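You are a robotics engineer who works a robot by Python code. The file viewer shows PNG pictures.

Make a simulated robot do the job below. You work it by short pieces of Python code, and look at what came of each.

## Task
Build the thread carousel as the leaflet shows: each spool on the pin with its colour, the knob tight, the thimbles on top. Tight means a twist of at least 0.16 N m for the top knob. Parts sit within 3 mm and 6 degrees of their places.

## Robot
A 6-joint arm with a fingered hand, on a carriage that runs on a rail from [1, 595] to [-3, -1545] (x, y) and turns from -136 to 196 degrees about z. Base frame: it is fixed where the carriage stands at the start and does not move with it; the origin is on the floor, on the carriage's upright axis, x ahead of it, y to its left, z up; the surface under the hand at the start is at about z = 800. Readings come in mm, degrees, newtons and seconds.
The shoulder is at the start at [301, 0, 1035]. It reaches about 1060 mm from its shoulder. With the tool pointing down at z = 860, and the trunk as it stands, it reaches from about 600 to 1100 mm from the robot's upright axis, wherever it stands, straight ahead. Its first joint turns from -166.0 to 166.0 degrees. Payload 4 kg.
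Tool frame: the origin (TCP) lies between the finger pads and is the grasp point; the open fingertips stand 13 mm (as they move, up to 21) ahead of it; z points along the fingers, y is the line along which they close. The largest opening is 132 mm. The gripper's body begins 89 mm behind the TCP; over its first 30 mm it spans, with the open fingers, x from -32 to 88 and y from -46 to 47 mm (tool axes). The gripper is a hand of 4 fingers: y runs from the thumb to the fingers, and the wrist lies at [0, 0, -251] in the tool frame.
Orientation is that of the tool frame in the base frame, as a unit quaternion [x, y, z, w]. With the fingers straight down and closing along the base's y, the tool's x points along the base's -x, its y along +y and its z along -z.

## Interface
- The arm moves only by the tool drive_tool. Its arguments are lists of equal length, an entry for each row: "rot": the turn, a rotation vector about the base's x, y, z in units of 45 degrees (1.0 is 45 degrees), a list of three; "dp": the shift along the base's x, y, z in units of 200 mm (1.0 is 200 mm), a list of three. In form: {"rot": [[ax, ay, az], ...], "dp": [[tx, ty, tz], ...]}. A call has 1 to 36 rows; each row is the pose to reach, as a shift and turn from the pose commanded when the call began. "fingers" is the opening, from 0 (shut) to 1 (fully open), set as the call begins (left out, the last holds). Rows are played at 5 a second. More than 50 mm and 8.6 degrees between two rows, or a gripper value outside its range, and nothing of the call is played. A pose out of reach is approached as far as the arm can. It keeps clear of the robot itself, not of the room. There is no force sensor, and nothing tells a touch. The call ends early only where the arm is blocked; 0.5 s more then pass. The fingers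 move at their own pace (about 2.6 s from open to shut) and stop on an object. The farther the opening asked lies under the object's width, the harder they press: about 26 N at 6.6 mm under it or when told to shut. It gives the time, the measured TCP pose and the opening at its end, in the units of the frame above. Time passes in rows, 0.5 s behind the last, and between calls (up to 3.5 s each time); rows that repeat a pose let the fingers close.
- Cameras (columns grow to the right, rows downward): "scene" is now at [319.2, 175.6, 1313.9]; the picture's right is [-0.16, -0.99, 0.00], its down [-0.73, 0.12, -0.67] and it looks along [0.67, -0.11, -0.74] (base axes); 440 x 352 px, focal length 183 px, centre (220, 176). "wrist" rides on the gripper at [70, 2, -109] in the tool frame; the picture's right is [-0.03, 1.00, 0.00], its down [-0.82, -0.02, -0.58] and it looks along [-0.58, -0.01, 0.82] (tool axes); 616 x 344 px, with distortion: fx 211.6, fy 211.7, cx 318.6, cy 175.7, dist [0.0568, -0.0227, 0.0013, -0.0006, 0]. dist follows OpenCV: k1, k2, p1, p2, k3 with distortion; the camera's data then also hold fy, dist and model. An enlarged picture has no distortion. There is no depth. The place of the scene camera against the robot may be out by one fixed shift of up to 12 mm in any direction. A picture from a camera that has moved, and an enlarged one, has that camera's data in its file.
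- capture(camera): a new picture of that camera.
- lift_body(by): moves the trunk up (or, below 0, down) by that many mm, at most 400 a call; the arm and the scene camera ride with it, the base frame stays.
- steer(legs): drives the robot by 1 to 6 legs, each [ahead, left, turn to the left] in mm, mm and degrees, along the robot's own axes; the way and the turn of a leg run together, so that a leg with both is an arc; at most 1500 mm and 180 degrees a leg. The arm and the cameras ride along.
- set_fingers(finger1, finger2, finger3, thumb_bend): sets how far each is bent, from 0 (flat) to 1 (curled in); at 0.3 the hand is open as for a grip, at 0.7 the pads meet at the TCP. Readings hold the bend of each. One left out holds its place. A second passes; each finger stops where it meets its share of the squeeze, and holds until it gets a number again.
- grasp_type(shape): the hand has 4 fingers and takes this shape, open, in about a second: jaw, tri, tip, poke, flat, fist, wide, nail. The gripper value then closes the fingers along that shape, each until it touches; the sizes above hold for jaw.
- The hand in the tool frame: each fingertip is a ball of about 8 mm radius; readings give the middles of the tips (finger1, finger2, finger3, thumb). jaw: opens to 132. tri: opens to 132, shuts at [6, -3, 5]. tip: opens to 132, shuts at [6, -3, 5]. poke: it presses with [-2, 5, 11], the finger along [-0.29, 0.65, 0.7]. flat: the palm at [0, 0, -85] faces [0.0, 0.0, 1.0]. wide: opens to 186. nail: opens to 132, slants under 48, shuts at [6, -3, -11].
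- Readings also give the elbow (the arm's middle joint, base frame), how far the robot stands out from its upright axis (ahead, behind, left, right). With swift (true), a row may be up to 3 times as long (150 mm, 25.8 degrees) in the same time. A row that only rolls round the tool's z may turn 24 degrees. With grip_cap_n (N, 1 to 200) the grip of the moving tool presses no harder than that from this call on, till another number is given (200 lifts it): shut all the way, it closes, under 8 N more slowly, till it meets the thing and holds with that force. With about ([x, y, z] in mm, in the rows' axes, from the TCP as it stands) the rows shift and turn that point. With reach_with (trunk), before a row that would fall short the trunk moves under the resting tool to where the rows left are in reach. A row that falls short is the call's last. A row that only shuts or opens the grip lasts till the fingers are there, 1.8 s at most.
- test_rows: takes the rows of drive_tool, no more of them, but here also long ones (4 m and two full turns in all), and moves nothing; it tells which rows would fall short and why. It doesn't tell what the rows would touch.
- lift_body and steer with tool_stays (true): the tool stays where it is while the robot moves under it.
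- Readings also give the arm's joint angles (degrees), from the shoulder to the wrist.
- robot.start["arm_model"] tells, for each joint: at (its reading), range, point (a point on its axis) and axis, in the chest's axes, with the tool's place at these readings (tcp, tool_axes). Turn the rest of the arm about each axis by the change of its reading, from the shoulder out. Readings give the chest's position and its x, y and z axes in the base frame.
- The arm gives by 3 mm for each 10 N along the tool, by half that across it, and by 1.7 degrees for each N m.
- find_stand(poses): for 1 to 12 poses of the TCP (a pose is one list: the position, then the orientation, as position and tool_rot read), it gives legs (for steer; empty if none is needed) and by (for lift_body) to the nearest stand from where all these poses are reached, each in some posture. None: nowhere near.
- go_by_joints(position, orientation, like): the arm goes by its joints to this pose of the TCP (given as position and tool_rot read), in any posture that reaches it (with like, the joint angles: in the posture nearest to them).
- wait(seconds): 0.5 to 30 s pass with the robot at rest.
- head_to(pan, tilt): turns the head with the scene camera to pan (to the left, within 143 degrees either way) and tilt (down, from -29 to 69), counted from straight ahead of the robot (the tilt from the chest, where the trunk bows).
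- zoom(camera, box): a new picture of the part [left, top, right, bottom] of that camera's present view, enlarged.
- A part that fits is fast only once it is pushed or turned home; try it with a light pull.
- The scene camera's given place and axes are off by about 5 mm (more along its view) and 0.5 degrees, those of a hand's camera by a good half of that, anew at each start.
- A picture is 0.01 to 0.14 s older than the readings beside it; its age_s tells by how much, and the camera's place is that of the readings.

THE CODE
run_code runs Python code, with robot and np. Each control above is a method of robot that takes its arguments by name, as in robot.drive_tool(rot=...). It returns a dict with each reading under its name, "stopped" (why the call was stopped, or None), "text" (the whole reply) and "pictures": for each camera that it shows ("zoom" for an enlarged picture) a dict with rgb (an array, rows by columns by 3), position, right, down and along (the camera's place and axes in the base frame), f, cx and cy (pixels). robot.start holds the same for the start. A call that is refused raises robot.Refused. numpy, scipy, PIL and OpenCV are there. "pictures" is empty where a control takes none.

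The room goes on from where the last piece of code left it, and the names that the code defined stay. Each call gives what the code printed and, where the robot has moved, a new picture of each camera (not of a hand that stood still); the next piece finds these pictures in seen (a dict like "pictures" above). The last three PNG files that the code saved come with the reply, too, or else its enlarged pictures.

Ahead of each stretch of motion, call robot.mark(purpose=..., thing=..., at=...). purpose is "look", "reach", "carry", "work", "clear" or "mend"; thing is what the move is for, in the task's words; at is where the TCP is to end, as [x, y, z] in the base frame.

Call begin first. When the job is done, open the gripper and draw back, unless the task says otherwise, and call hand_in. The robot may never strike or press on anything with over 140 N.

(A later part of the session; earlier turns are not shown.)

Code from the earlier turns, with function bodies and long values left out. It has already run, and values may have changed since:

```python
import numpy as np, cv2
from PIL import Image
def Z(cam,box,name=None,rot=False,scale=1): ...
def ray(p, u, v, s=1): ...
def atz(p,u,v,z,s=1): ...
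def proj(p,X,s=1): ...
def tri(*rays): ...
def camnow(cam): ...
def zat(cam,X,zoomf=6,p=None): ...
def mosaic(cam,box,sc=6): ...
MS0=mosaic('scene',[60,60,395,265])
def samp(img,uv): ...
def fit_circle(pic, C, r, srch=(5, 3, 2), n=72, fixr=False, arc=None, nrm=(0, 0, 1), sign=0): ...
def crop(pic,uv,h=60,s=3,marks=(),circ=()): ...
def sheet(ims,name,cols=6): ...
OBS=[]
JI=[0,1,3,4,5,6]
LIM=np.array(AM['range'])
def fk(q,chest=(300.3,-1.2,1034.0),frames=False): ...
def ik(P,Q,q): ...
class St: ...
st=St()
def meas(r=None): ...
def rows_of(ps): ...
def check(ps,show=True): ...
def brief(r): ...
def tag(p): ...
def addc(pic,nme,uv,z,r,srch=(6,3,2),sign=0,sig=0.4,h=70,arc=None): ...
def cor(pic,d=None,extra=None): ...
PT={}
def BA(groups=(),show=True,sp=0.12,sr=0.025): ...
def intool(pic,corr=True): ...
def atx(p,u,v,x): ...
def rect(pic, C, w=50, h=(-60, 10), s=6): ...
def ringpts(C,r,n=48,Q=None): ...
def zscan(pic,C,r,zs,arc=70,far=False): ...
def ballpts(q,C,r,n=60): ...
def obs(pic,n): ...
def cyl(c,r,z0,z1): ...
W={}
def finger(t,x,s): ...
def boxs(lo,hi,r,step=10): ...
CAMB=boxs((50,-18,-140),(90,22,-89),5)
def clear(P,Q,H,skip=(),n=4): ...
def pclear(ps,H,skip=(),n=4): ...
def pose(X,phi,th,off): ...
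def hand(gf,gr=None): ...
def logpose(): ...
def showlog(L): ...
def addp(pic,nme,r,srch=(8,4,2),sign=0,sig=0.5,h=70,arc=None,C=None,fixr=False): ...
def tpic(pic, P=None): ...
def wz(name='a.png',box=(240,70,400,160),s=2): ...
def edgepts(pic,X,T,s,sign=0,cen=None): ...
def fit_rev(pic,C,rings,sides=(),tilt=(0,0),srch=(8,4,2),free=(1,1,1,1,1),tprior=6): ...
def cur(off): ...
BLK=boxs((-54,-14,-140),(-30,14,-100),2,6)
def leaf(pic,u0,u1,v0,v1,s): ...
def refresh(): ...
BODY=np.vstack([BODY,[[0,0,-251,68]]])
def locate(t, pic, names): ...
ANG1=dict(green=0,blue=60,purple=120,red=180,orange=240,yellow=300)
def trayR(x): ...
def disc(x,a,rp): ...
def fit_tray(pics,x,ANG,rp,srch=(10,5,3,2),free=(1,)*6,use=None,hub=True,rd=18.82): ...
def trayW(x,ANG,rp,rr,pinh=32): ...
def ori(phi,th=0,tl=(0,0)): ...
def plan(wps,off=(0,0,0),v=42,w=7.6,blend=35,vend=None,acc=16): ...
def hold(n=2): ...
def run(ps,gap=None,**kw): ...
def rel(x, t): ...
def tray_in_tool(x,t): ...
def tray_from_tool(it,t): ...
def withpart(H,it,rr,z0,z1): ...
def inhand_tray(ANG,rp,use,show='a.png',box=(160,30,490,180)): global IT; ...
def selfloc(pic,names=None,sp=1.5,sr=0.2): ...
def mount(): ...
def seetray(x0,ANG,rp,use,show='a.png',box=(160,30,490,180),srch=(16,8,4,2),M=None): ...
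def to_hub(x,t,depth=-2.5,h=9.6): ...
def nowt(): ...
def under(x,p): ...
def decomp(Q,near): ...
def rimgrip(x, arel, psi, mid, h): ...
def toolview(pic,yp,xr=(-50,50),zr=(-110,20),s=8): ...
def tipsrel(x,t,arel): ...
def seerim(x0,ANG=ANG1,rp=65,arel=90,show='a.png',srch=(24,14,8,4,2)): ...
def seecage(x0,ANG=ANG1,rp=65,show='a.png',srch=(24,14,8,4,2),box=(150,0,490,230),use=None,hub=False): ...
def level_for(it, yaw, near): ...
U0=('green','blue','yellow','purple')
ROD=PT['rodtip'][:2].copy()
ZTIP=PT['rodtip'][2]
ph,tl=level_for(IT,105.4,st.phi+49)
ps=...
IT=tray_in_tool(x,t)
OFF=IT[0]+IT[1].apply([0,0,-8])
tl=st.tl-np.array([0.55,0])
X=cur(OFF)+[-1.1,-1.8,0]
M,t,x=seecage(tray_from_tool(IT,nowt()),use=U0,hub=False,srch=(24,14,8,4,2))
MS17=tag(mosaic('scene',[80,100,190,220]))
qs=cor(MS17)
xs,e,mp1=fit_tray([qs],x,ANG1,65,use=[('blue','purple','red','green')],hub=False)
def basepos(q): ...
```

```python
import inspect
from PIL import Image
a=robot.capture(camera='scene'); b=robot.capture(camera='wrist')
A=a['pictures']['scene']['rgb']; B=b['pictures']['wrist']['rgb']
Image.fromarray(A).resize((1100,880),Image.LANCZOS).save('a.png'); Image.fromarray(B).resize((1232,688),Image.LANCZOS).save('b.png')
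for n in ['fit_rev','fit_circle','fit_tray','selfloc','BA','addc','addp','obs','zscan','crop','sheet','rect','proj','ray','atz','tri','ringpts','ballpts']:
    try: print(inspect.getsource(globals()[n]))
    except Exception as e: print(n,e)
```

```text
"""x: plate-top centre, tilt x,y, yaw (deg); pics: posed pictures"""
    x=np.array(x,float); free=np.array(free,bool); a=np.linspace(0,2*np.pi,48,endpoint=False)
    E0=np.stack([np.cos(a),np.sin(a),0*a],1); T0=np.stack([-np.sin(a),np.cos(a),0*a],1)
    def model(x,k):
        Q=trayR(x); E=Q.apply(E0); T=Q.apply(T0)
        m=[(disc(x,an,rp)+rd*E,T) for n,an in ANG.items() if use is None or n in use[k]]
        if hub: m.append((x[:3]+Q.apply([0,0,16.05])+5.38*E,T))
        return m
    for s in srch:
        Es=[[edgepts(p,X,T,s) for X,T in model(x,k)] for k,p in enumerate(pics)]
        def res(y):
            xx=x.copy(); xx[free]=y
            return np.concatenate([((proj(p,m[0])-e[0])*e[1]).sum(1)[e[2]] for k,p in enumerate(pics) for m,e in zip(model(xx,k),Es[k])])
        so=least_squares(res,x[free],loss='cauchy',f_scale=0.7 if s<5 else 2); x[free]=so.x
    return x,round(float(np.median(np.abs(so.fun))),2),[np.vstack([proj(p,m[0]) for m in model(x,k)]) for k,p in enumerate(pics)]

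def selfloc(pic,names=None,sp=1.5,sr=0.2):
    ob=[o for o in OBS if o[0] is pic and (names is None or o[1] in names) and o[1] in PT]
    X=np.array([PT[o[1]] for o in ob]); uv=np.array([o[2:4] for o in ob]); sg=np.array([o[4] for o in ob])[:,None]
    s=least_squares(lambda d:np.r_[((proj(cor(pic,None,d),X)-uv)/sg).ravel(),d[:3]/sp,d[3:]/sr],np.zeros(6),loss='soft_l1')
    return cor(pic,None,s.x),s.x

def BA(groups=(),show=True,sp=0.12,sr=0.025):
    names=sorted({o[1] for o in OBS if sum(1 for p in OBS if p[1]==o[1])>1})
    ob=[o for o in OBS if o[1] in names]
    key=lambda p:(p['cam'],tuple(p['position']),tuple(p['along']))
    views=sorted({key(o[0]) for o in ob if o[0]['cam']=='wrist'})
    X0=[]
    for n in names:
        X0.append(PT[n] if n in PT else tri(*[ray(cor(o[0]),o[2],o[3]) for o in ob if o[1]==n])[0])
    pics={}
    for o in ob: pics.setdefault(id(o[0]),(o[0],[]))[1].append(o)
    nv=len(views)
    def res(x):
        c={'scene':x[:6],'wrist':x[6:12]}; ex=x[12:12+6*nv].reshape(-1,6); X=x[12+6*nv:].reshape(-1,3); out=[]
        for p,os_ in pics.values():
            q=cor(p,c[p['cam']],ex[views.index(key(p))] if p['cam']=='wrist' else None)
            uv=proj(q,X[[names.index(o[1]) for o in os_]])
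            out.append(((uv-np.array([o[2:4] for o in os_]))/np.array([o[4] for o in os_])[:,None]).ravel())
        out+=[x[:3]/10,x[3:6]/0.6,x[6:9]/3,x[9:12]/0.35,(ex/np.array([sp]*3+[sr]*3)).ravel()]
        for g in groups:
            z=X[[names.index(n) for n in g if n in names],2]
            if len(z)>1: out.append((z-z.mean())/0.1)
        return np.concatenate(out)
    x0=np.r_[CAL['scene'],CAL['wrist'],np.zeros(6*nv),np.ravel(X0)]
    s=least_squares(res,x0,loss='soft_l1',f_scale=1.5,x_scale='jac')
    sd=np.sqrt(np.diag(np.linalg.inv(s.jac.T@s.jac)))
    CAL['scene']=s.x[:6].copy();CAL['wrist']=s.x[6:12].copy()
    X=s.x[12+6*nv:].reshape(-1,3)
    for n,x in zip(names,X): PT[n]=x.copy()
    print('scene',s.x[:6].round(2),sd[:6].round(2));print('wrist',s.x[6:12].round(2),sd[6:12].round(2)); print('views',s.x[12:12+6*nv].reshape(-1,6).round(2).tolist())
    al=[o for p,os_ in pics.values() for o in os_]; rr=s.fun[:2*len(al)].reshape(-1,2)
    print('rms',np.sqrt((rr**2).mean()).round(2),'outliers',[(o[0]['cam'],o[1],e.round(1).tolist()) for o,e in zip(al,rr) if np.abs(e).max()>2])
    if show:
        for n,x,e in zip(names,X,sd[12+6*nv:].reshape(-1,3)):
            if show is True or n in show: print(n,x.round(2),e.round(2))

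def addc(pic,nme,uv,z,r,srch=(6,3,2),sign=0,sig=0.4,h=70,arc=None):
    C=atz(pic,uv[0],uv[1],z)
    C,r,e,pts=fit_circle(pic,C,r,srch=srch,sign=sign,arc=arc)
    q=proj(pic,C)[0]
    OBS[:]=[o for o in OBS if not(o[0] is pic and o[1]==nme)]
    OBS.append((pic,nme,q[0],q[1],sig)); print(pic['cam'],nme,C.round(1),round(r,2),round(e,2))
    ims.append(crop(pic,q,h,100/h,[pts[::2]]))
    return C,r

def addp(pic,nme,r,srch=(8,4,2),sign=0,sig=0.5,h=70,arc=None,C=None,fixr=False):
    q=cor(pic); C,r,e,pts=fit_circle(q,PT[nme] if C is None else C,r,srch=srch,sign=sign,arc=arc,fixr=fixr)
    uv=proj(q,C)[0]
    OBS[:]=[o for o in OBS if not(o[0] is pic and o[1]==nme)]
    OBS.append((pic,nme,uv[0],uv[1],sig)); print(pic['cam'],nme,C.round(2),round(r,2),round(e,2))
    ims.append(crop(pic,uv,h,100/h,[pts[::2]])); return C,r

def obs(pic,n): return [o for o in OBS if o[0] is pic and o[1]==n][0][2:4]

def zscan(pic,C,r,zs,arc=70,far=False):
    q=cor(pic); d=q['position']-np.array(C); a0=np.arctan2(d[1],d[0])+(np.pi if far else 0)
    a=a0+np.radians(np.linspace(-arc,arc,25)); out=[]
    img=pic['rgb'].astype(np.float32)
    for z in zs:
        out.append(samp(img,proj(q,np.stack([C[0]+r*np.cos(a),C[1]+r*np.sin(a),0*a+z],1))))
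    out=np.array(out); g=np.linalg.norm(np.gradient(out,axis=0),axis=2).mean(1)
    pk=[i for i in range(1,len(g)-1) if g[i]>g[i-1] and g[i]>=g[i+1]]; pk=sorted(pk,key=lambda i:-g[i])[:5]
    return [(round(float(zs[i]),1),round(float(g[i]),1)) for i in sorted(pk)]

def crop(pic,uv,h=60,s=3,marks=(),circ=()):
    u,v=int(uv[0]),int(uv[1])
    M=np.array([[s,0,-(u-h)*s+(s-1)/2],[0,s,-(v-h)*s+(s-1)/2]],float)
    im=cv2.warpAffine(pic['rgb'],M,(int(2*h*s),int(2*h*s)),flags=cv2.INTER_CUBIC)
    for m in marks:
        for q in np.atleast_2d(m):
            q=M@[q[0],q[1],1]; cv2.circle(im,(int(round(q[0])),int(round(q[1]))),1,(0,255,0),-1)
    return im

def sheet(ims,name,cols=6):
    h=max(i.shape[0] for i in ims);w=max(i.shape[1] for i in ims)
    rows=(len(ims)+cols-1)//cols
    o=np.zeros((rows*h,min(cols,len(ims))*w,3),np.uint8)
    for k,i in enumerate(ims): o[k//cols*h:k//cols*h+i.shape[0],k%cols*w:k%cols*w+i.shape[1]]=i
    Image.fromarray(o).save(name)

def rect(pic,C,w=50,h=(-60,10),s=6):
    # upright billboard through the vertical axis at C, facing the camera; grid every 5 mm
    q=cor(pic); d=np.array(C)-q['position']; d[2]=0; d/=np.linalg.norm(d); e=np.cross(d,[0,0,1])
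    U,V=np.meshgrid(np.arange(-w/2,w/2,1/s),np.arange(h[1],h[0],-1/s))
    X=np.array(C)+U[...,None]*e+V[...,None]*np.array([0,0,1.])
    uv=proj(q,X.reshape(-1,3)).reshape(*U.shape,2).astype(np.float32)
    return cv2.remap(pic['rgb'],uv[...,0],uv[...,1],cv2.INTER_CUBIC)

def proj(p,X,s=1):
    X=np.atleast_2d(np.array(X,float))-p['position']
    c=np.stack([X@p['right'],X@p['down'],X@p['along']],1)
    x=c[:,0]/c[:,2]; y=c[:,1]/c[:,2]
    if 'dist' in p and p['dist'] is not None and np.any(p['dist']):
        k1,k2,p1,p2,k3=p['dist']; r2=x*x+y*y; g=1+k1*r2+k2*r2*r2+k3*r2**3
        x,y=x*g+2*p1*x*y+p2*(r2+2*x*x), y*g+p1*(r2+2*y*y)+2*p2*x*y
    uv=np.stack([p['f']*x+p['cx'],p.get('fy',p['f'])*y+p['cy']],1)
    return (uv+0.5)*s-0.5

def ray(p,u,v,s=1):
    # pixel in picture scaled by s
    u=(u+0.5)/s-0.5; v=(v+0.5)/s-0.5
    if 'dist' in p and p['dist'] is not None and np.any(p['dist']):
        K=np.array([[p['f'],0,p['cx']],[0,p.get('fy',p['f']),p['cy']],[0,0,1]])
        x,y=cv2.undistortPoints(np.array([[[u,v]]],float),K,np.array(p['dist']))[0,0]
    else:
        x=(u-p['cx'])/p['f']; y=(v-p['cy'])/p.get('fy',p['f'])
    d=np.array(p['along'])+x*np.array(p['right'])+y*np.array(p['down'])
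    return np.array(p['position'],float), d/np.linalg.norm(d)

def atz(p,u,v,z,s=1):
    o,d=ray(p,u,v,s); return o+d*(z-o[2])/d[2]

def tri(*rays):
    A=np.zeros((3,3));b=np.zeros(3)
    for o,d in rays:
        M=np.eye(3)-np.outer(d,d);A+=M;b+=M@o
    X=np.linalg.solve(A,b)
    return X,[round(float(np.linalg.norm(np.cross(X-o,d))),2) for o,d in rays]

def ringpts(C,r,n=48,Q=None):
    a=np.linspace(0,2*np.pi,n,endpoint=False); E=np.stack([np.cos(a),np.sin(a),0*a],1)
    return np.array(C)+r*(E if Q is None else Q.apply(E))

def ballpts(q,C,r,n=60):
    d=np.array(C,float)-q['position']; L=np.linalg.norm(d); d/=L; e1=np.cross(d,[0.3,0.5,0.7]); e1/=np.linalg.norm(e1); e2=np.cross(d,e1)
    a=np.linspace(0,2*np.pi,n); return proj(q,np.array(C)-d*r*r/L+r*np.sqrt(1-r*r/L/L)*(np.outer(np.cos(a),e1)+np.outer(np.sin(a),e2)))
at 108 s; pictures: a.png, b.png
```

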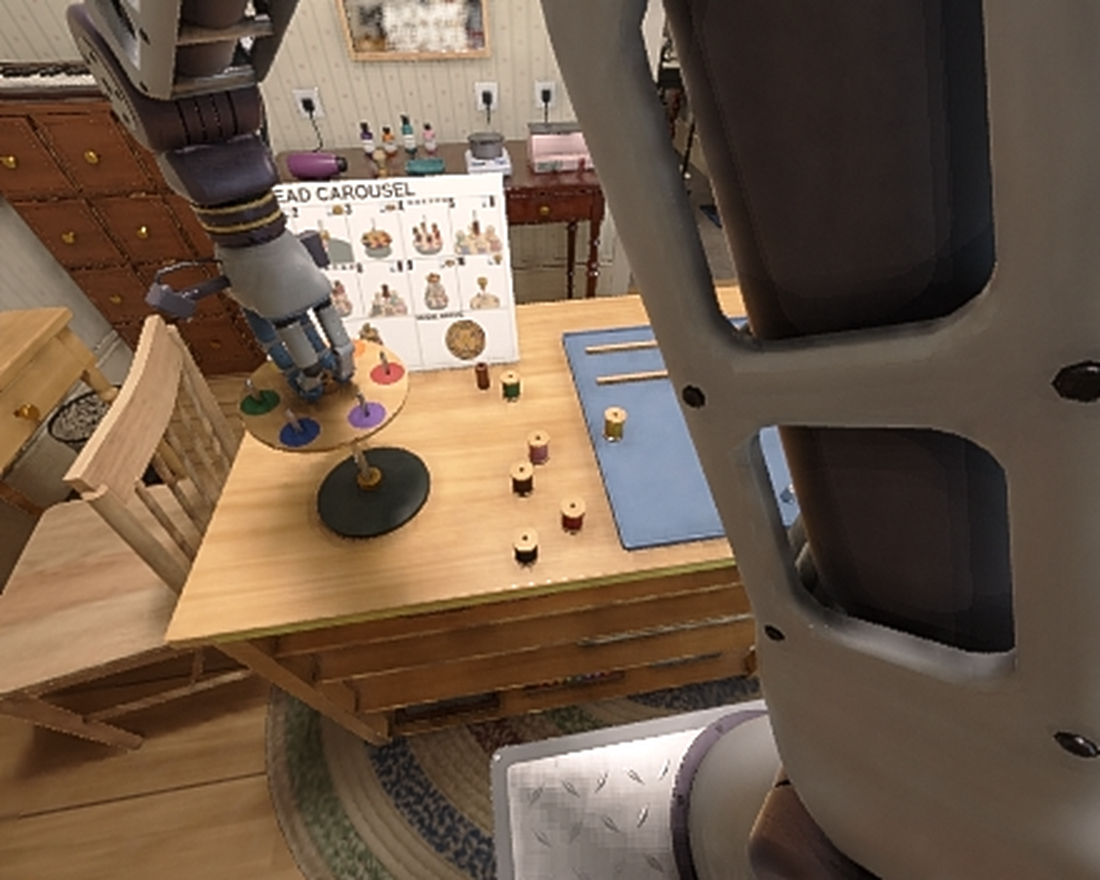

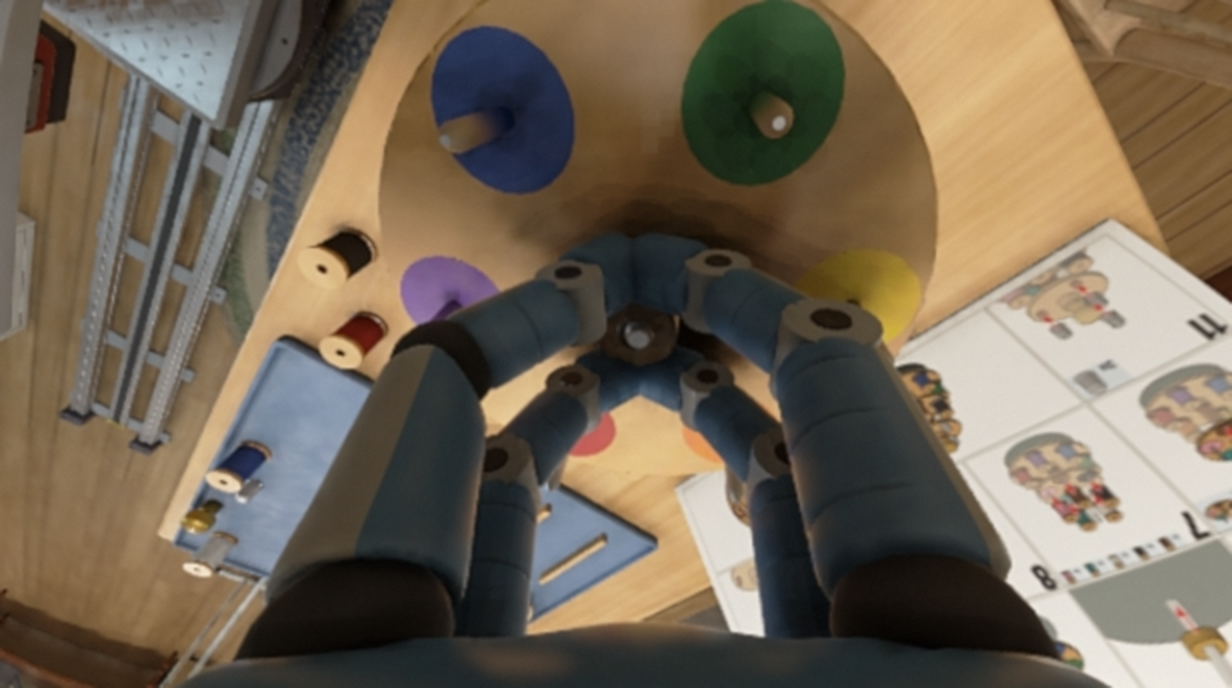

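```python
CG=np.array([0.3,-0.4,4.6])
c0=cur(CG); print(c0)
PH=st.phi
def roll(a,phi): 
    f=np.radians(phi); return (-a*np.cos(f),-a*np.sin(f))
print(roll(35,PH), ori(PH,0,roll(35,PH)).apply([0,0,-1]))
zc=lambda zp: zp+(c0[2]-992.6)
cx=np.array([731.5,358.2])
ps=plan([([*cx,zc(975)],PH,0,8,roll(-1,PH)),([*cx,zc(930)],PH,0,9,roll(20,PH))],off=CG,w=3.0,v=20,acc=6)
check(ps)
full=ps+[ (np.r_[cx,zc(z)]-ori(PH,0,roll(a,PH)).apply(CG),ori(PH,0,roll(a,PH)),PH,0,roll(a,PH)) for z,a in [(928,27),(925,35),(900,35),(870,35),(843,35)]]
check(full)
H=hand(0)
print({k:v.shape for k,v in H.items()})
for p in full[-6:]: print(clear(p[0],p[1],H,skip=('collar',)))
print(W['rod'])
```

```text
[ 731.5622769   357.91421411 1001.23844429]
(np.float64(24.138775338789127), np.float64(-25.344023460048046)) [-0.41533528 -0.39558379  0.81915204]
11 rows; end q [-39.  20. 116.   4.  25.  -8.] margins [124.  92.  31. 160.  52. 164.] max step 5.2
16 rows; end q [ -38.   27.  129.  166.   12. -170.] margins [124.  91.  18.  -2.  52.   2.] max step 70.9
{'f1': (19, 4), 'th': (19, 4), 'f2': (19, 4), 'f3': (19, 4), 'body': (272, 4), 'cam': (114, 4), 'blk': (168, 4)}
[(4.4, 'th', 'rod'), (4.9, 'f1', 'rod'), (6.8, 'f3', 'rod'), (7.2, 'f2', 'rod')]
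[(1.8, 'f1', 'rod'), (4.1, 'f2', 'rod'), (4.3, 'th', 'rod'), (6.7, 'f3', 'rod')]
[(-0.3, 'f1', 'rod'), (2.3, 'f2', 'rod'), (4.0, 'th', 'rod'), (6.5, 'f3', 'rod')]
[(-0.3, 'f1', 'rod'), (2.3, 'f2', 'rod'), (4.0, 'th', 'rod'), (6.5, 'f3', 'rod')]
[(-0.3, 'f1', 'rod'), (2.3, 'f2', 'rod'), (4.0, 'th', 'rod'), (6.5, 'f3', 'rod')]
[(-0.3, 'f1', 'rod'), (2.3, 'f2', 'rod'), (4.0, 'th', 'rod'), (6.5, 'f3', 'rod')]
[(np.float64(730.8), np.float64(358.9), 5, 800, 1010.3)]
at 108 s; pictures: none, as the robot has not moved
```

```python
W['rod']=[cyl(cx,4.9,800,998),cyl(cx,3.9,998,1012.7)]
for sg in (1,-1):
    ps=plan([([*cx,zc(975)],PH,0,8,roll(-1,PH)),([*cx,zc(930)],PH,0,9,roll(20*sg,PH)),([*cx,zc(918)],PH,0,9,roll(35*sg,PH)),([*cx,zc(843)],PH,0,12,roll(35*sg,PH))],off=CG,w=3.0,v=20,acc=6,blend=5)
    Qs=check(ps); print(Qs[::3][:,JI].round(0)); print(pclear(ps,H,skip=('collar',),n=8))
print(LIM, JI); print(BODY[:,:3].min(0),BODY[:,:3].max(0),BODY[0])
```

```text
22 rows; end q [ -38.   27.  129.  166.   12. -170.] margins [124.  91.  18.  -2.  52.   2.] max step 58.4
[[ -40.   26.   93.    0.   63.   -4.]
 [ -40.   25.   98.    0.   55.   -4.]
 [ -39.   22.  107.    1.   40.   -5.]
 [ -39.   20.  116.    4.   24.   -8.]
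 [ -39.   18.  123.   14.   10.  -18.]
 [ -38.   20.  128.  130.    4. -134.]
 [ -38.   24.  129.  159.    8. -164.]
 [ -38.   27.  129.  166.   12. -170.]]
[(0.8, 'f1', 'rod', 15), (1.4, 'f2', 'rod', 15), (5.1, 'th', 'rod', 14), (5.7, 'f3', 'rod', 13), (11.2, 'body', 'rod', 17), (20.4, 'f3', 'base', 21), (20.4, 'th', 'base', 21), (29.2, 'f1', 'base', 21)]
22 rows; end q [-41.  56.  68.  -2.  91.  -3.] margins [123.  62.  53. 162.  17. 168.] max step 3.5
[[-40.  26.  93.   0.  63.  -4.]
 [-40.  28.  92.  -0.  64.  -4.]
 [-40.  34.  86.  -1.  72.  -3.]
 [-40.  41.  79.  -1.  82.  -3.]
 [-40.  47.  71.  -2.  92.  -3.]
 [-41.  52.  66.  -2.  97.  -3.]
 [-41.  54.  67.  -2.  93.  -3.]
 [-41.  56.  68.  -2.  91.  -3.]]
[(0.7, 'th', 'rod', 15), (1.3, 'f3', 'rod', 15), (5.3, 'f1', 'rod', 14), (5.9, 'f2', 'rod', 13), (11.8, 'body', 'rod', 17), (19.9, 'f1', 'base', 21), (19.9, 'f2', 'base', 21), (28.8, 'f3', 'base', 21)]
[[-164.  164.]
 [ -84.  118.]
 [   0.    0.]
 [   2.  147.]
 [-164.  164.]
 [-115.  115.]
 [-172.  172.]] [0, 1, 3, 4, 5, 6]
[ -24.  -38. -251.] [ 24.  38. -95.] [ -24.  -38. -155.   10.]
at 108 s; pictures: none, as the robot has not moved
```

```python
p=tag(dict(camnow('wrist'),cam='wrist')); q=intool(p)
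def atx(q,u,v,x,s=2):
    o,d=ray(q,u,v,s); return o+d*(x-o[0])/d[0]
for nm,uv,xx in [('f1 dip',(718,260),27),('f1 pip',(832,318),28),('th dip',(568,272),27),('f2 dip',(708,377),-9),('f3 dip',(571,379),-9),('f2 pip',(775,457),-8),('f3 pip',(497,457),-8)]:
    print(nm,atx(q,*uv,xx).round(1))
print(finger(3,18,1)[[0,5,11,18]])
m=mosaic('scene',[80,100,160,170]); Image.fromarray(m['rgb']).resize((1200,1050),Image.LANCZOS).save('a.png')
M=mosaic('wrist',[200,90,440,260],sc=4); Image.fromarray(M['rgb']).save('b.png')
```

```text
f1 dip [27.  20.5 -8.3]
f1 pip [ 28.   37.3 -39.6]
th dip [ 27.  -17.2 -13.1]
f2 dip [ -9.   20.1 -11. ]
f3 dip [ -9.  -21.1 -10.4]
f2 pip [ -8.   31.4 -42.5]
f3 pip [ -8.  -34.8 -40.8]
[[ 18.           3.           5.           8.7       ]
 [ 18.          28.46744186 -11.91860465  10.5       ]
 [ 18.          45.44186047 -46.69767442  12.        ]
 [ 18.          33.         -92.          13.        ]]
at 108 s; pictures: a.png, b.png
```

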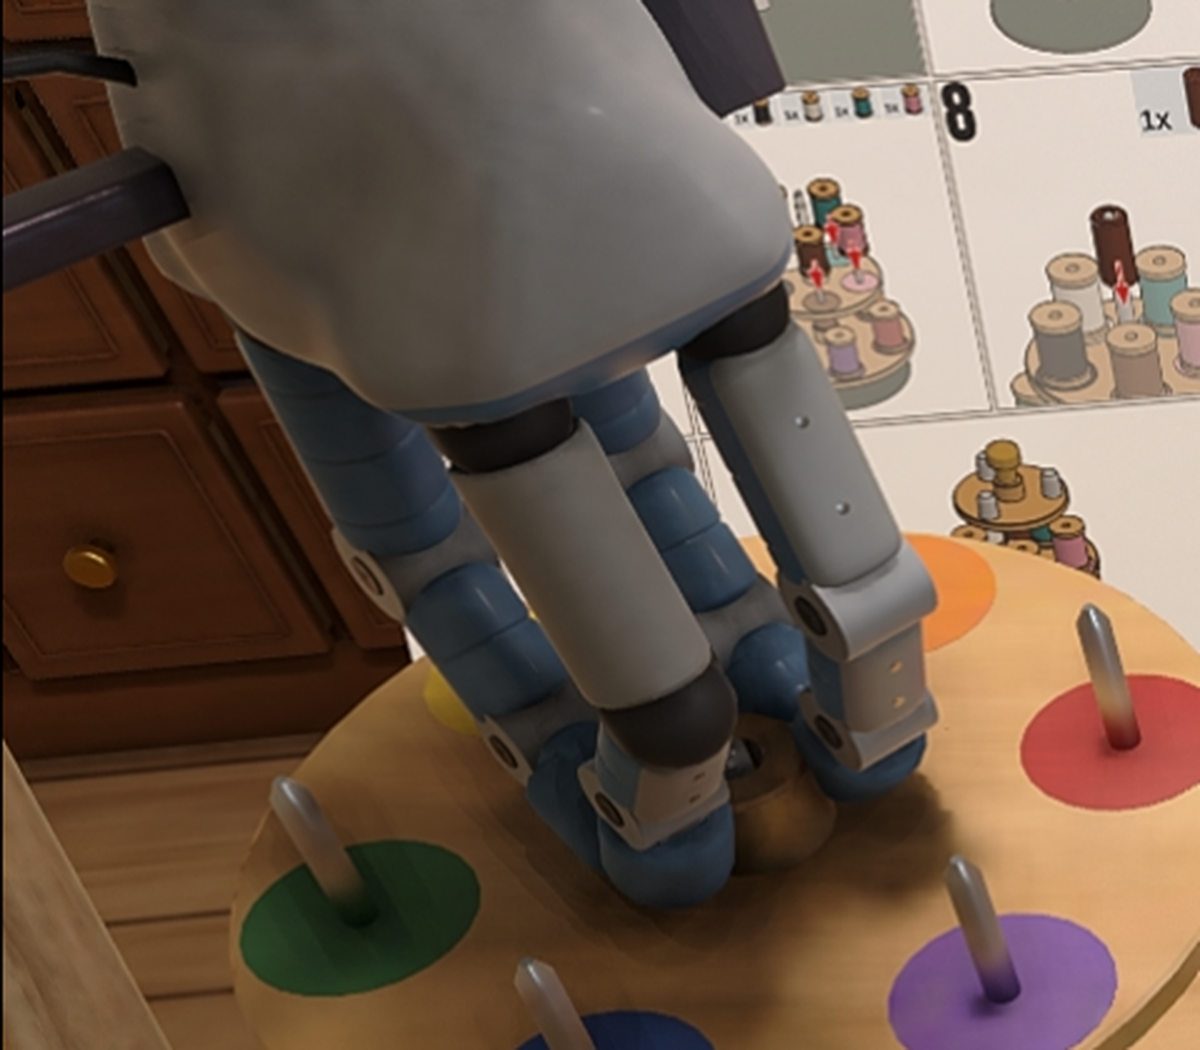

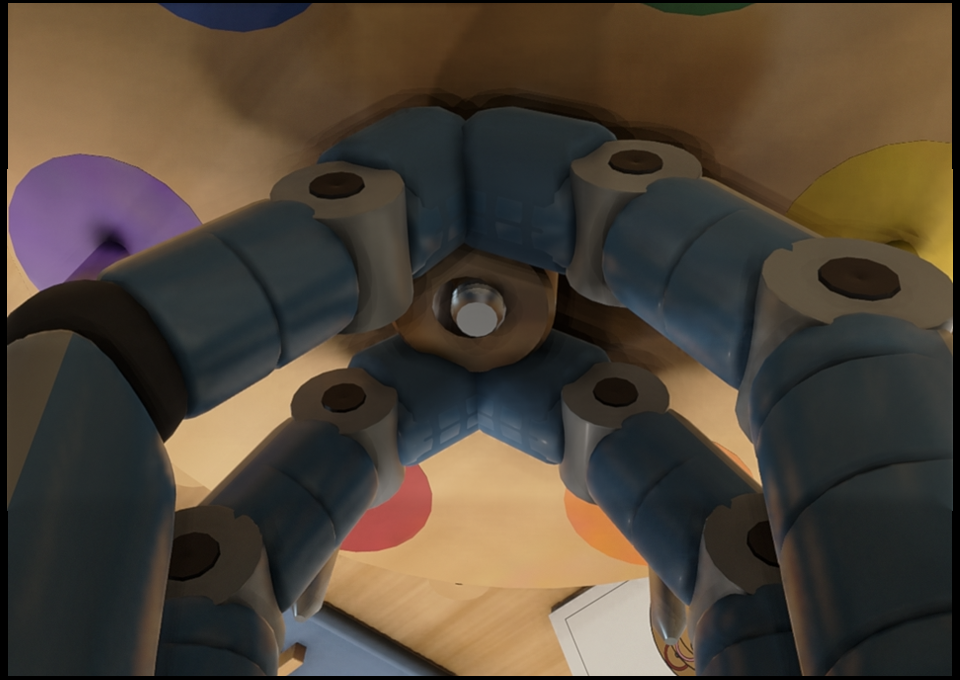

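```python
robot.mark(purpose='carry',thing='big tray',at=[731.5,358.2,856])
ps=plan([([*cx,zc(972)],PH,0,8,roll(-4,PH)),([*cx,zc(925)],PH,0,9,roll(-31,PH))],off=CG,w=3.2,v=20,acc=6,blend=10)
check(ps); r=run(ps)
m=tag(mosaic('scene',[80,100,190,220])); Image.fromarray(m['rgb']).resize((1100,1200),Image.LANCZOS).save('a.png')
print(basepos(cor(m)))
M=mosaic('wrist',[100,40,540,340],sc=3); Image.fromarray(M['rgb']).save('b.png')
```

```text
13 rows; end q [-41.  48.  70.  -2.  94.  -3.] margins [123.  70.  55. 162.  21. 168.] max step 3.4
t 110.8 P [734.6 360.1 938. ] errP [0.93 0.25 0.62] errR [-0.03 -0.27  0.03] gap 0.0 stop None q [-40.5, 47.6, 0.0, 69.9, -1.8, 93.3, -2.6] chest [300.4, -1.2, 1034.0]
   tips [[18.0, 1.1, 1.9], [-17.8, 2.1, 3.7], [-17.8, -4.1, 5.3], [19.5, -4.9, 3.8]] bend [0.74, 0.72, 0.71, 0.71]
(array([734.44358639, 359.225773  , 808.5       ]), np.float64(75.41450794275482), 0.2537169637902345)
at 111 s; pictures: scene, wrist, a.png, b.png
```

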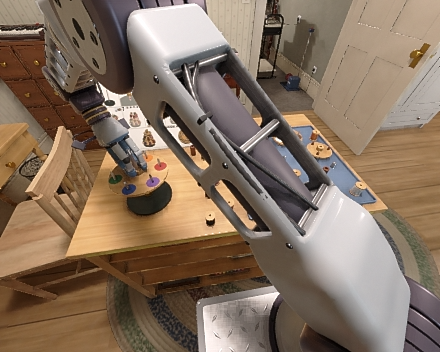

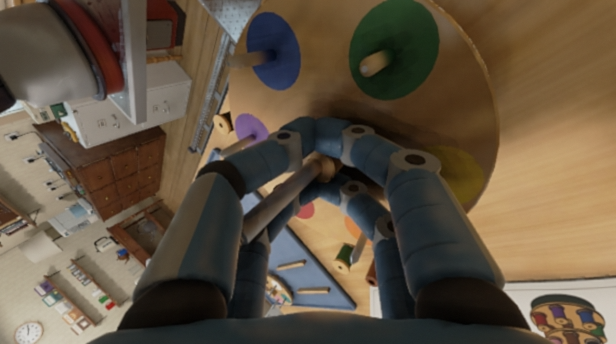

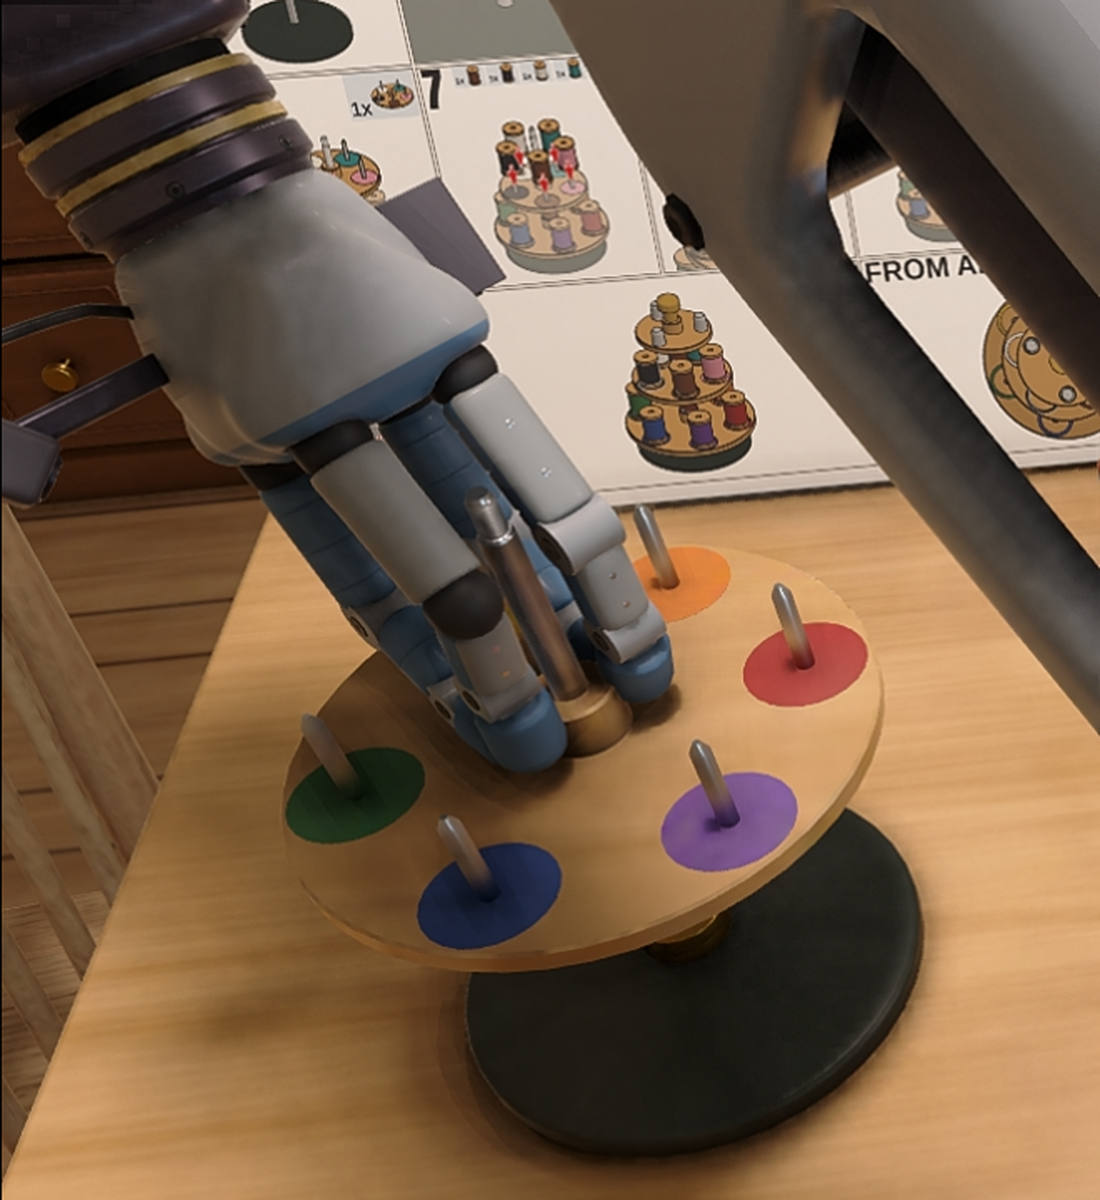

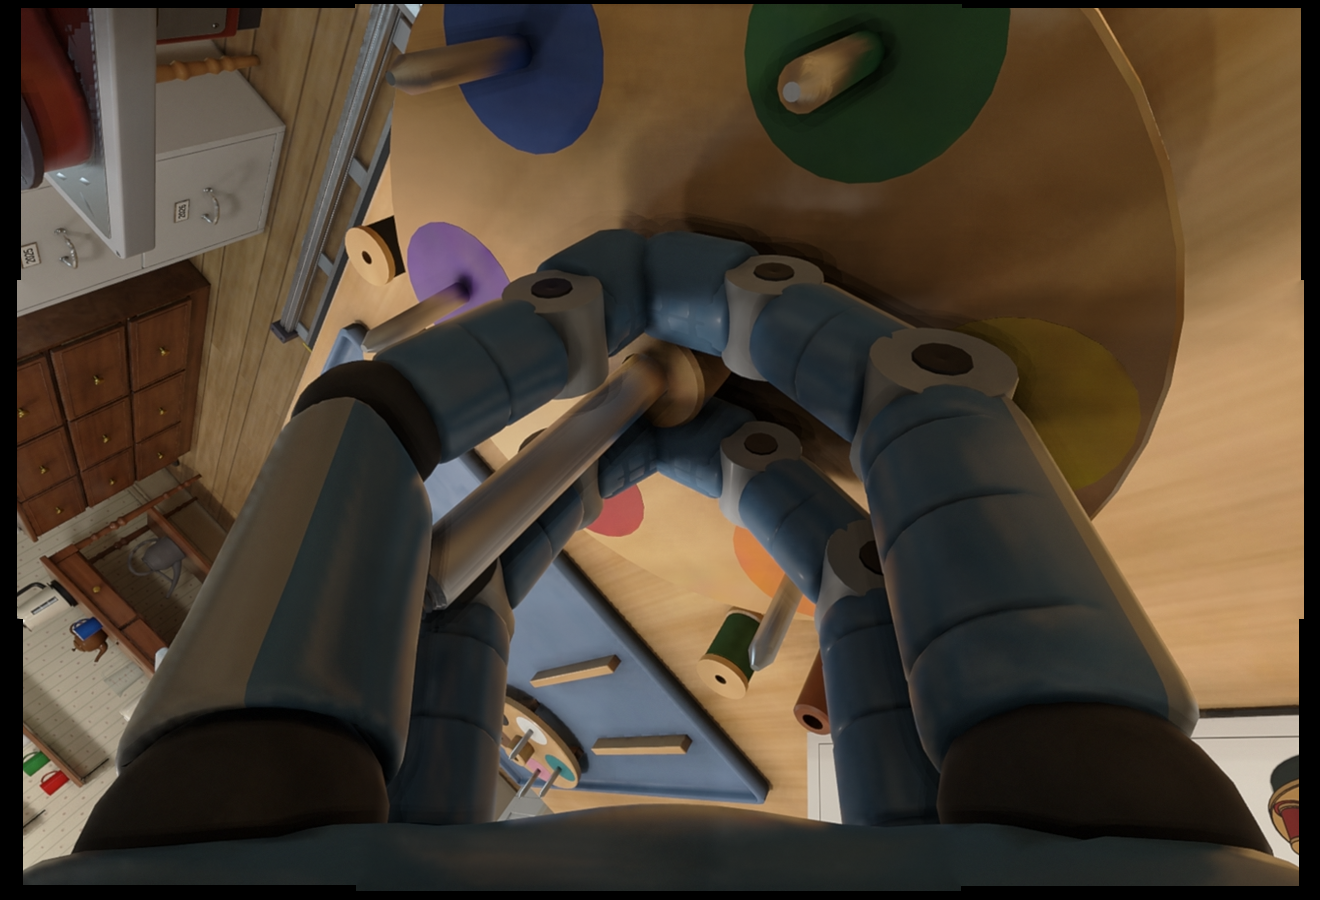

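```python
q=cor(m)
xs,e,mp=fit_tray([q],[732.5,359,924,0,0,105.6],ANG1,65,srch=(14,8,4,2),use=[('green','blue','purple','red')],hub=False)
print(xs.round(2),e)
# rod tip
s=1100/m['rgb'].shape[1]
print(atz(q,477,492,1012.7,s))
Qi=st.Q.inv(); print('rod tip in tool now',Qi.apply(atz(q,477,492,1012.7,s)-np.array(st.r['position'])))
for dz in (20,30,40,60,82): print(dz,Qi.apply(atz(q,477,492,1012.7,s)+[0,0,dz]-np.array(st.r['position'])).round(1))
```

```text
[ 7.3213e+02  3.5899e+02  9.2367e+02 -9.2000e-01  1.5500e+00  1.0479e+02] 0.11
[ 732.96420602  358.77095982 1012.7       ]
rod tip in tool now [  0.16579537 -40.27435074 -62.94824346]
20 [  0.2 -50.6 -80.1]
30 [  0.2 -55.7 -88.7]
40 [  0.2 -60.9 -97.2]
60 [   0.2  -71.2 -114.4]
82 [   0.2  -82.5 -133.2]
at 111 s; pictures: none, as the robot has not moved
```

```python
ps=plan([([*cx,zc(925-81.0)],PH+0.5,0,14,roll(-31.5,PH+0.5))],off=CG,w=3.2,v=20,acc=5,vend=1)
check(ps); r=run(ps)
m=tag(mosaic('scene',[100,130,190,220])); Image.fromarray(m['rgb']).resize((1080,1080),Image.LANCZOS).save('a.png')
q=cor(m)
xs,e,mp=fit_tray([q],[732.5,359,843,0,0,105.6],ANG1,65,srch=(14,8,4,2),use=[('green','blue','purple','red')],hub=False)
print(xs.round(2),e)
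```

```text
8 rows; end q [-41.  53.  72.  -2.  86.  -3.] margins [123.  65.  68. 162.  22. 169.] max step 1.3
t 112.9 P [735.1 360.2 856.7] errP [1.42 0.31 0.35] errR [-0.2  -0.16 -0.02] gap 0.0 stop None q [-40.6, 53.6, 0.0, 71.6, -2.0, 86.4, -2.7] chest [300.3, -1.2, 1034.0]
   tips [[18.0, 1.1, 1.9], [-17.8, 2.1, 3.7], [-17.8, -4.1, 5.3], [19.5, -4.9, 3.8]] bend [0.74, 0.72, 0.71, 0.71]
[ 7.3245e+02  3.5928e+02  8.4261e+02 -9.0000e-02  3.0000e-02  1.0495e+02] 0.09
at 113 s; pictures: scene, wrist, a.png
```

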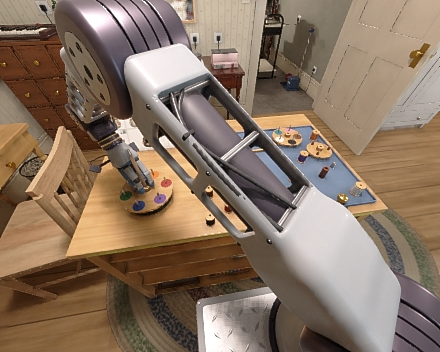

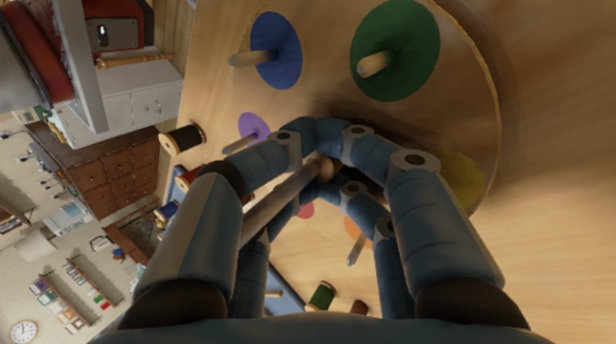

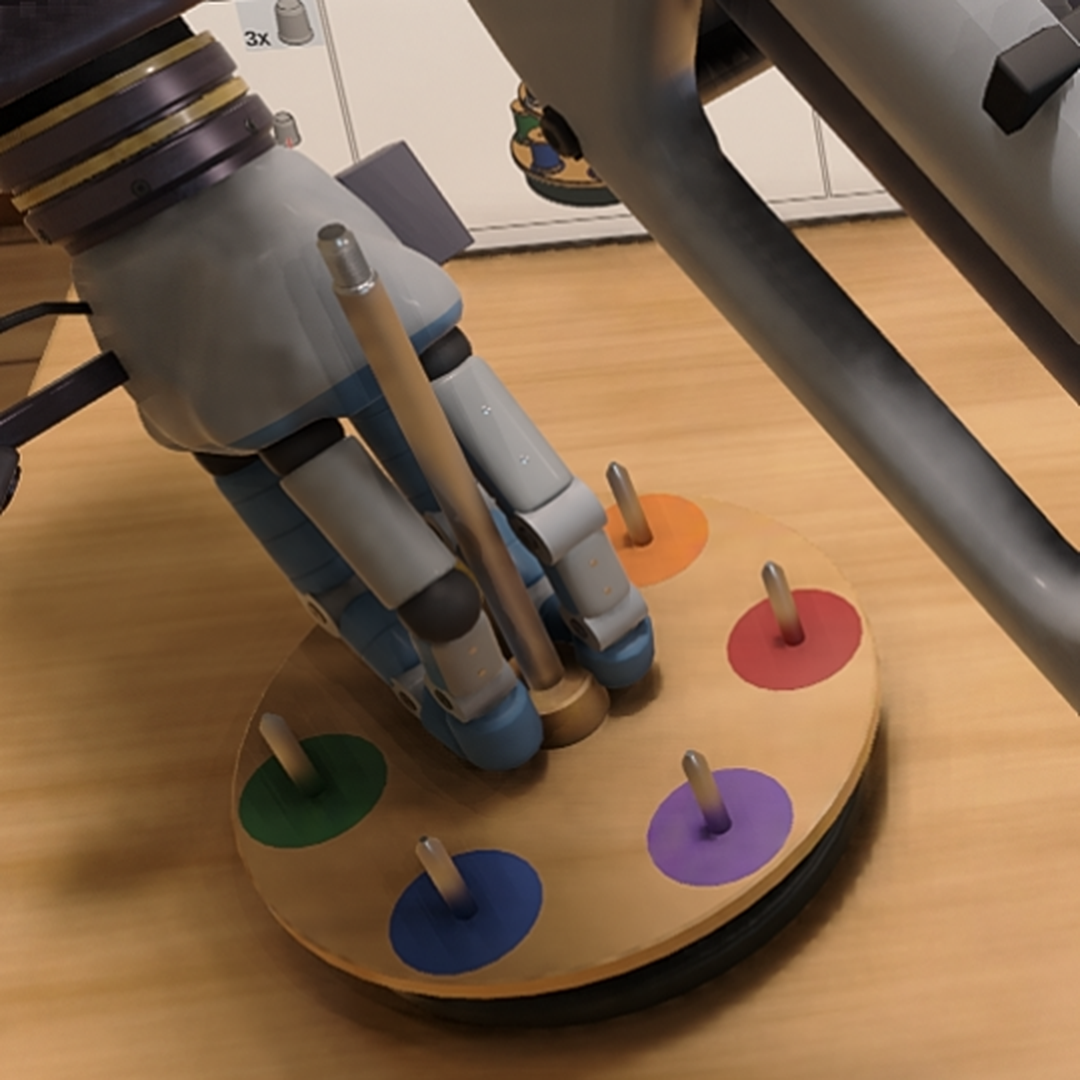

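```python
print({k:np.round(v,1) for k,v in PT.items()})
print({k:np.round(v[0],1) for k,v in W.items()},{k:len(v) for k,v in W.items()})
print(CAMB[:,:3].min(0),CAMB[:,:3].max(0),CAMB[0],BLK[:,:3].min(0),BLK[:,:3].max(0),BLK[0])
```

```text
{'black': array([602.4, 163.7, 843.1]), 'blue': array([ 613.7, -134.6,  849.2]), 'brown': array([706. , 156. , 843.1]), 'collar': array([805.5,  60.9, 813. ]), 'd_blue': array([923.7,  31.2, 827.1]), 'd_green': array([968.1, -16.4, 827.1]), 'd_purple': array([860.3,  16.6, 827.1]), 'd_red': array([841.3, -45.5, 827.2]), 'green': array([890.8, 129.4, 843.1]), 'hub3': array([ 850.6, -326.1,  843.3]), 'orange': array([ 943.8, -354.4,  849.3]), 'pink': array([759.5, 126.3, 843.1]), 'purple': array([ 815.5, -234.8,  849.3]), 'red': array([638.7,  98.9, 843.1]), 'sleeveL': array([930.9, 197.5, 846.9]), 'sleeveR': array([ 721.7, -271.9,  853.3]), 'teal': array([ 721.7, -158.7,  849.3]), 'white': array([ 633.5, -346. ,  849.2]), 'yellow': array([781.6,   8.3, 849.2]), 'rodfoot': array([733.1, 359.2, 822. ]), 'rodtip': array([ 732.3,  359.1, 1012.7]), 'd_yellow': array([949. , -78.6, 827.2]), 'd_orange': array([884. , -92.7, 825.1]), 'd_teal': array([ 995.2, -202.1,  827.3]), 'd_pink': array([ 998.1, -254.3,  825.1]), 'd_brown': array([ 948.7, -273.9,  825.1]), 'd_black': array([ 914.6, -233.4,  825.1]), 'd_white': array([ 942.6, -188.6,  825.1]), 'hub1': array([904.8, -30.9, 843.1]), 'hub2': array([ 960.7, -231.1,  843.3]), 'th0': array([ 626.7, -192.5,  828. ]), 'th1': array([ 761.5, -338.7,  828. ]), 'th2': array([ 825.7, -161.6,  828. ]), 'knob': array([ 602.8, -269.3,  842. ])}
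{'black': array([601.6, 163.1,  15.3, 799.5, 841. ]), 'red': array([637.8,  98.6,  15.3, 799.5, 841. ]), 'brown': array([704.7, 155.6,  15.3, 799.5, 841. ]), 'pink': array([758. , 126. ,  15.3, 799.5, 841. ]), 'green': array([888.5, 129.3,  15.3, 799.5, 841. ]), 'yellow': array([779.8,   8.9,  15.3, 806. , 847.5]), 'white': array([ 632.7, -343.5,   15.3,  806. ,  847.5]), 'blue': array([ 612.9, -133.6,   15.3,  805.9,  847.4]), 'teal': array([ 720.3, -157.3,   15.3,  806. ,  847.5]), 'purple': array([ 813.6, -232.7,   15.3,  806. ,  847.5]), 'orange': array([ 940.8, -350.9,   15.3,  806. ,  847.5]), 'sleeveL': array([928.3, 197.2,  10.8, 799.6, 845. ]), 'sleeveR': array([ 720.5, -270. ,   10.8,  805.9,  851.3]), 'hub2': array([ 957.7, -228.7,   12.3,  817.4,  841.6]), 'hub2plate': array([ 957.7, -228.7,   65.8,  819.4,  825.5]), 'hub3': array([ 848.4, -323.2,   12.3,  817.4,  841.6]), 'hub3plate': array([ 848.4, -323.2,   50. ,  819.4,  825.5]), 'th0': array([ 626.7, -192.5,   10. ,  805.4,  826.4]), 'th1': array([ 761.5, -338.7,   10. ,  805.4,  826.4]), 'th2': array([ 825.7, -161.6,   10. ,  805.4,  826.4]), 'knob': array([ 602.8, -269.3,   18. ,  805.4,  839.4]), 'rod': array([731.5, 358.2,   4.9, 800. , 998. ]), 'base': array([732.1, 358.3,  75. , 799.4, 808.4]), 'rim': array([590. ,  39.5,   3.7, 799.4, 811.9]), 'table': array([ 800. ,    0. , 2000. ,  697.4,  799.4]), 'leaflet': array([992. , 131. ,  10. , 799.4, 819.4]), 'chair': array([700, 655,  20, 400, 930]), 'collar': array([730.8, 358.9,  14.8, 820. , 832. ])} {'black': 1, 'red': 1, 'brown': 1, 'pink': 1, 'green': 1, 'yellow': 1, 'white': 1, 'blue': 1, 'teal': 1, 'purple': 1, 'orange': 1, 'sleeveL': 1, 'sleeveR': 1, 'hub2': 1, 'hub2plate': 6, 'hub3': 1, 'hub3plate': 4, 'th0': 1, 'th1': 1, 'th2': 1, 'knob': 1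, 'rod': 2, 'base': 4, 'rim': 333, 'table': 1, 'leaflet': 377, 'chair': 20, 'collar': 1}
[  55.  -13. -135.] [ 85.  17. -94.] [  55.  -13. -135.    5.] [ -52.  -12. -138.] [ -32.   12. -102.] [ -52.  -12. -138.    2.]
at 113 s; pictures: none, as the robot has not moved
```

```python
FT=np.array([[3,20.3,-9.5,34.5,-41],[31,43.9,-15.5,50,-48],[74,67.6,-21,57,-50]])
def finger(t,x,s):
    f=[np.interp(t,FT[:,0],FT[:,i]) for i in range(1,5)]
    J=np.array([[x,t,5],[x,f[0],f[1]],[x,f[2],f[3]],[x,33,-92]]); J[:,1]*=s; out=[]
    for a,b,r0,r1,n in((J[0],J[1],8.7,9.5,6),(J[1],J[2],9.5,11,6),(J[2],J[3],11,12,7)):
        for u in np.linspace(0,1,n): out.append(np.r_[a+(b-a)*u,r0+(r1-r0)*u])
    return np.array(out)
SP=['black','red','brown','pink','green','yellow','white','blue','teal','purple','orange']
PT['green']=np.array([893,150,843.1]); OBS[:]=[o for o in OBS if o[1]!='green']
for n in SP: W[n]=[cyl(PT[n],15.3,PT[n][2]-41.5,PT[n][2])]
for n in('sleeveL','sleeveR'): W[n]=[cyl(PT[n],10.8,PT[n][2]-45.4,PT[n][2])]
for n in('hub2','hub3'):
    d=PT[n][:2]-np.array(W[n][0][:2])
    for k in(n,n+'plate'): W[k]=[(c[0]+d[0],c[1]+d[1],c[2],c[3]+1.7,c[4]+1.7) for c in W[k]]
for k in('th0','th1','th2','knob','rim','table','base'): W[k]=[(c[0],c[1],c[2],c[3]+2,c[4]+2) for c in W[k]]
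W['rod']=[cyl(ROD,4.9,800,998),cyl(ROD,3.9,998,1012.7)]; W.pop('collar')
X1=xs.copy()
W['tray1']=[cyl(X1,85.4,836.6,842.6),cyl(X1,12.3,842,858.6)]
for n,a in ANG1.items(): W['pin_'+n]=[cyl(disc(X1,a,65),2.8,842.6,874.6)]
c0=cur(CG); PH=st.phi
TIPZ=5.0
def hov(n,h): return PT[n]+[0,0,h]      # tip-centre point above the part's top
ps=hold(3)+plan([(c0+[0,0,12],PH,0,4,st.tl),(c0+[0,0,85],PH,0,22,roll(-29,PH)),(c0+[0,0,190],PH,0,30,roll(-12,PH)),([690,235,1020],137,0,42,(0,0)),(hov('red',80),140,0,42),(hov('red',40),140,0,25)],off=CG,blend=35)
check(ps); print(pclear(ps[6:],hand(28),n=8))
for p in ps: print((p[0]+p[1].apply(CG)).round(0),np.round(np.hypot(*p[4])),clear(p[0],p[1],hand(28),n=2))
```

```text
22 rows; end q [-16.  12. 137.  -0.  31. -34.] margins [123.  65.  10. 162.  25. 138.] max step 10.2
[(1.2, 'th', 'rod', 1), (2.1, 'f3', 'rod', 1), (2.6, 'body', 'rod', 0), (11.5, 'f1', 'rod', 0), (12.1, 'f2', 'rod', 0), (17.3, 'f1', 'tray1', 0), (17.6, 'f2', 'tray1', 0), (21.4, 'f1', 'pin_yellow', 0)]
[732. 358. 853.] 32.0 [(-10.7, 'f1', 'tray1'), (-10.7, 'f2', 'tray1')]
[732. 358. 853.] 32.0 [(-10.7, 'f1', 'tray1'), (-10.7, 'f2', 'tray1')]
[732. 358. 853.] 32.0 [(-10.7, 'f1', 'tray1'), (-10.7, 'f2', 'tray1')]
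[732. 358. 856.] 32.0 [(-6.9, 'f1', 'tray1'), (-6.9, 'f2', 'tray1')]
[732. 358. 860.] 31.0 [(-2.9, 'f1', 'tray1'), (-2.9, 'f2', 'tray1')]
[732. 358. 872.] 31.0 [(1.4, 'th', 'rod'), (2.3, 'f3', 'rod')]
[732. 358. 893.] 31.0 [(1.4, 'th', 'rod'), (2.3, 'f3', 'rod')]
[732. 358. 914.] 30.0 [(1.2, 'th', 'rod'), (2.1, 'f3', 'rod')]
[732. 358. 937.] 28.0 [(3.5, 'th', 'rod'), (4.3, 'f3', 'rod')]
[732. 358. 963.] 25.0 [(12.2, 'f1', 'rod'), (12.8, 'f2', 'rod')]
[732. 358. 992.] 20.0 [(12.8, 'f1', 'rod'), (13.4, 'f2', 'rod')]
[ 731.  357. 1020.] 15.0 [(12.8, 'f1', 'rod'), (14.4, 'f2', 'rod')]
[ 723.  332. 1037.] 10.0 [(12.1, 'f1', 'rod'), (25.2, 'f2', 'rod')]
[ 710.  295. 1031.] 6.0 [(28.6, 'f1', 'rod'), (48.7, 'f2', 'rod')]
[ 698.  258. 1024.] 2.0 [(58.2, 'f1', 'rod'), (78.0, 'f2', 'rod')]
[ 685.  223. 1010.] 0.0 [(90.5, 'f1', 'rod'), (108.9, 'f2', 'rod')]
[673. 191. 988.] 0.0 [(117.5, 'f1', 'rod'), (135.2, 'f2', 'rod')]
[662. 159. 966.] 0.0 [(114.0, 'f2', 'brown'), (115.2, 'th', 'black')]
[650. 128. 944.] 0.0 [(91.6, 'f3', 'red'), (92.6, 'th', 'red')]
[640. 102. 920.] 0.0 [(68.2, 'f3', 'red'), (68.4, 'th', 'red')]
[639.  99. 895.] 0.0 [(44.4, 'th', 'red'), (44.5, 'f1', 'red')]
[639.  99. 883.] 0.0 [(32.9, 'th', 'red'), (33.0, 'f3', 'red')]
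at 113 s; pictures: none, as the robot has not moved
```

```python
robot.mark(purpose='clear',thing='big tray',at=[732,358,1040])
ps=hold(2)+plan([(c0+[0,0,14],PH,0,3.3,st.tl),(c0+[0,0,85],PH,0,22,roll(-30,PH)),(c0+[0,0,195],PH,0,30,roll(-12,PH)),([690,235,1020],137,0,42,(0,0)),(hov('red',80),140,0,42),(hov('red',38),140,0,25)],off=CG,blend=35)
r=run(ps,gap=28,grip_cap_n=12)
m=tag(mosaic('scene',[100,130,190,220])); q=cor(m)
xs,e,mp=fit_tray([q],X1,ANG1,65,srch=(14,8,4,2),hub=False); print(xs.round(2),e)
Image.fromarray(m['rgb']).resize((900,900),Image.LANCZOS).save('a.png')
z=wz('b.png',box=(220,50,420,162))
```

```text
t 118.4 P [641.3  99.7 885.9] errP [2.06 0.69 0.19] errR [ 0.11 -0.04 -0.35] gap 28.3 stop None q [-16.2, 12.2, 0.0, 137.3, 0.2, 30.4, -33.6] chest [300.3, -1.2, 1034.0]
   tips [[17.4, 23.5, 5.1], [-18.0, 21.5, 4.5], [-18.4, -21.7, 6.3], [19.4, -23.0, 4.4]] bend [0.61, 0.61, 0.61, 0.61]
[ 7.3293e+02  3.5951e+02  8.4263e+02 -7.0000e-02 -9.0000e-02  1.0596e+02] 0.12
at 118 s; pictures: scene, wrist, a.png, b.png
```

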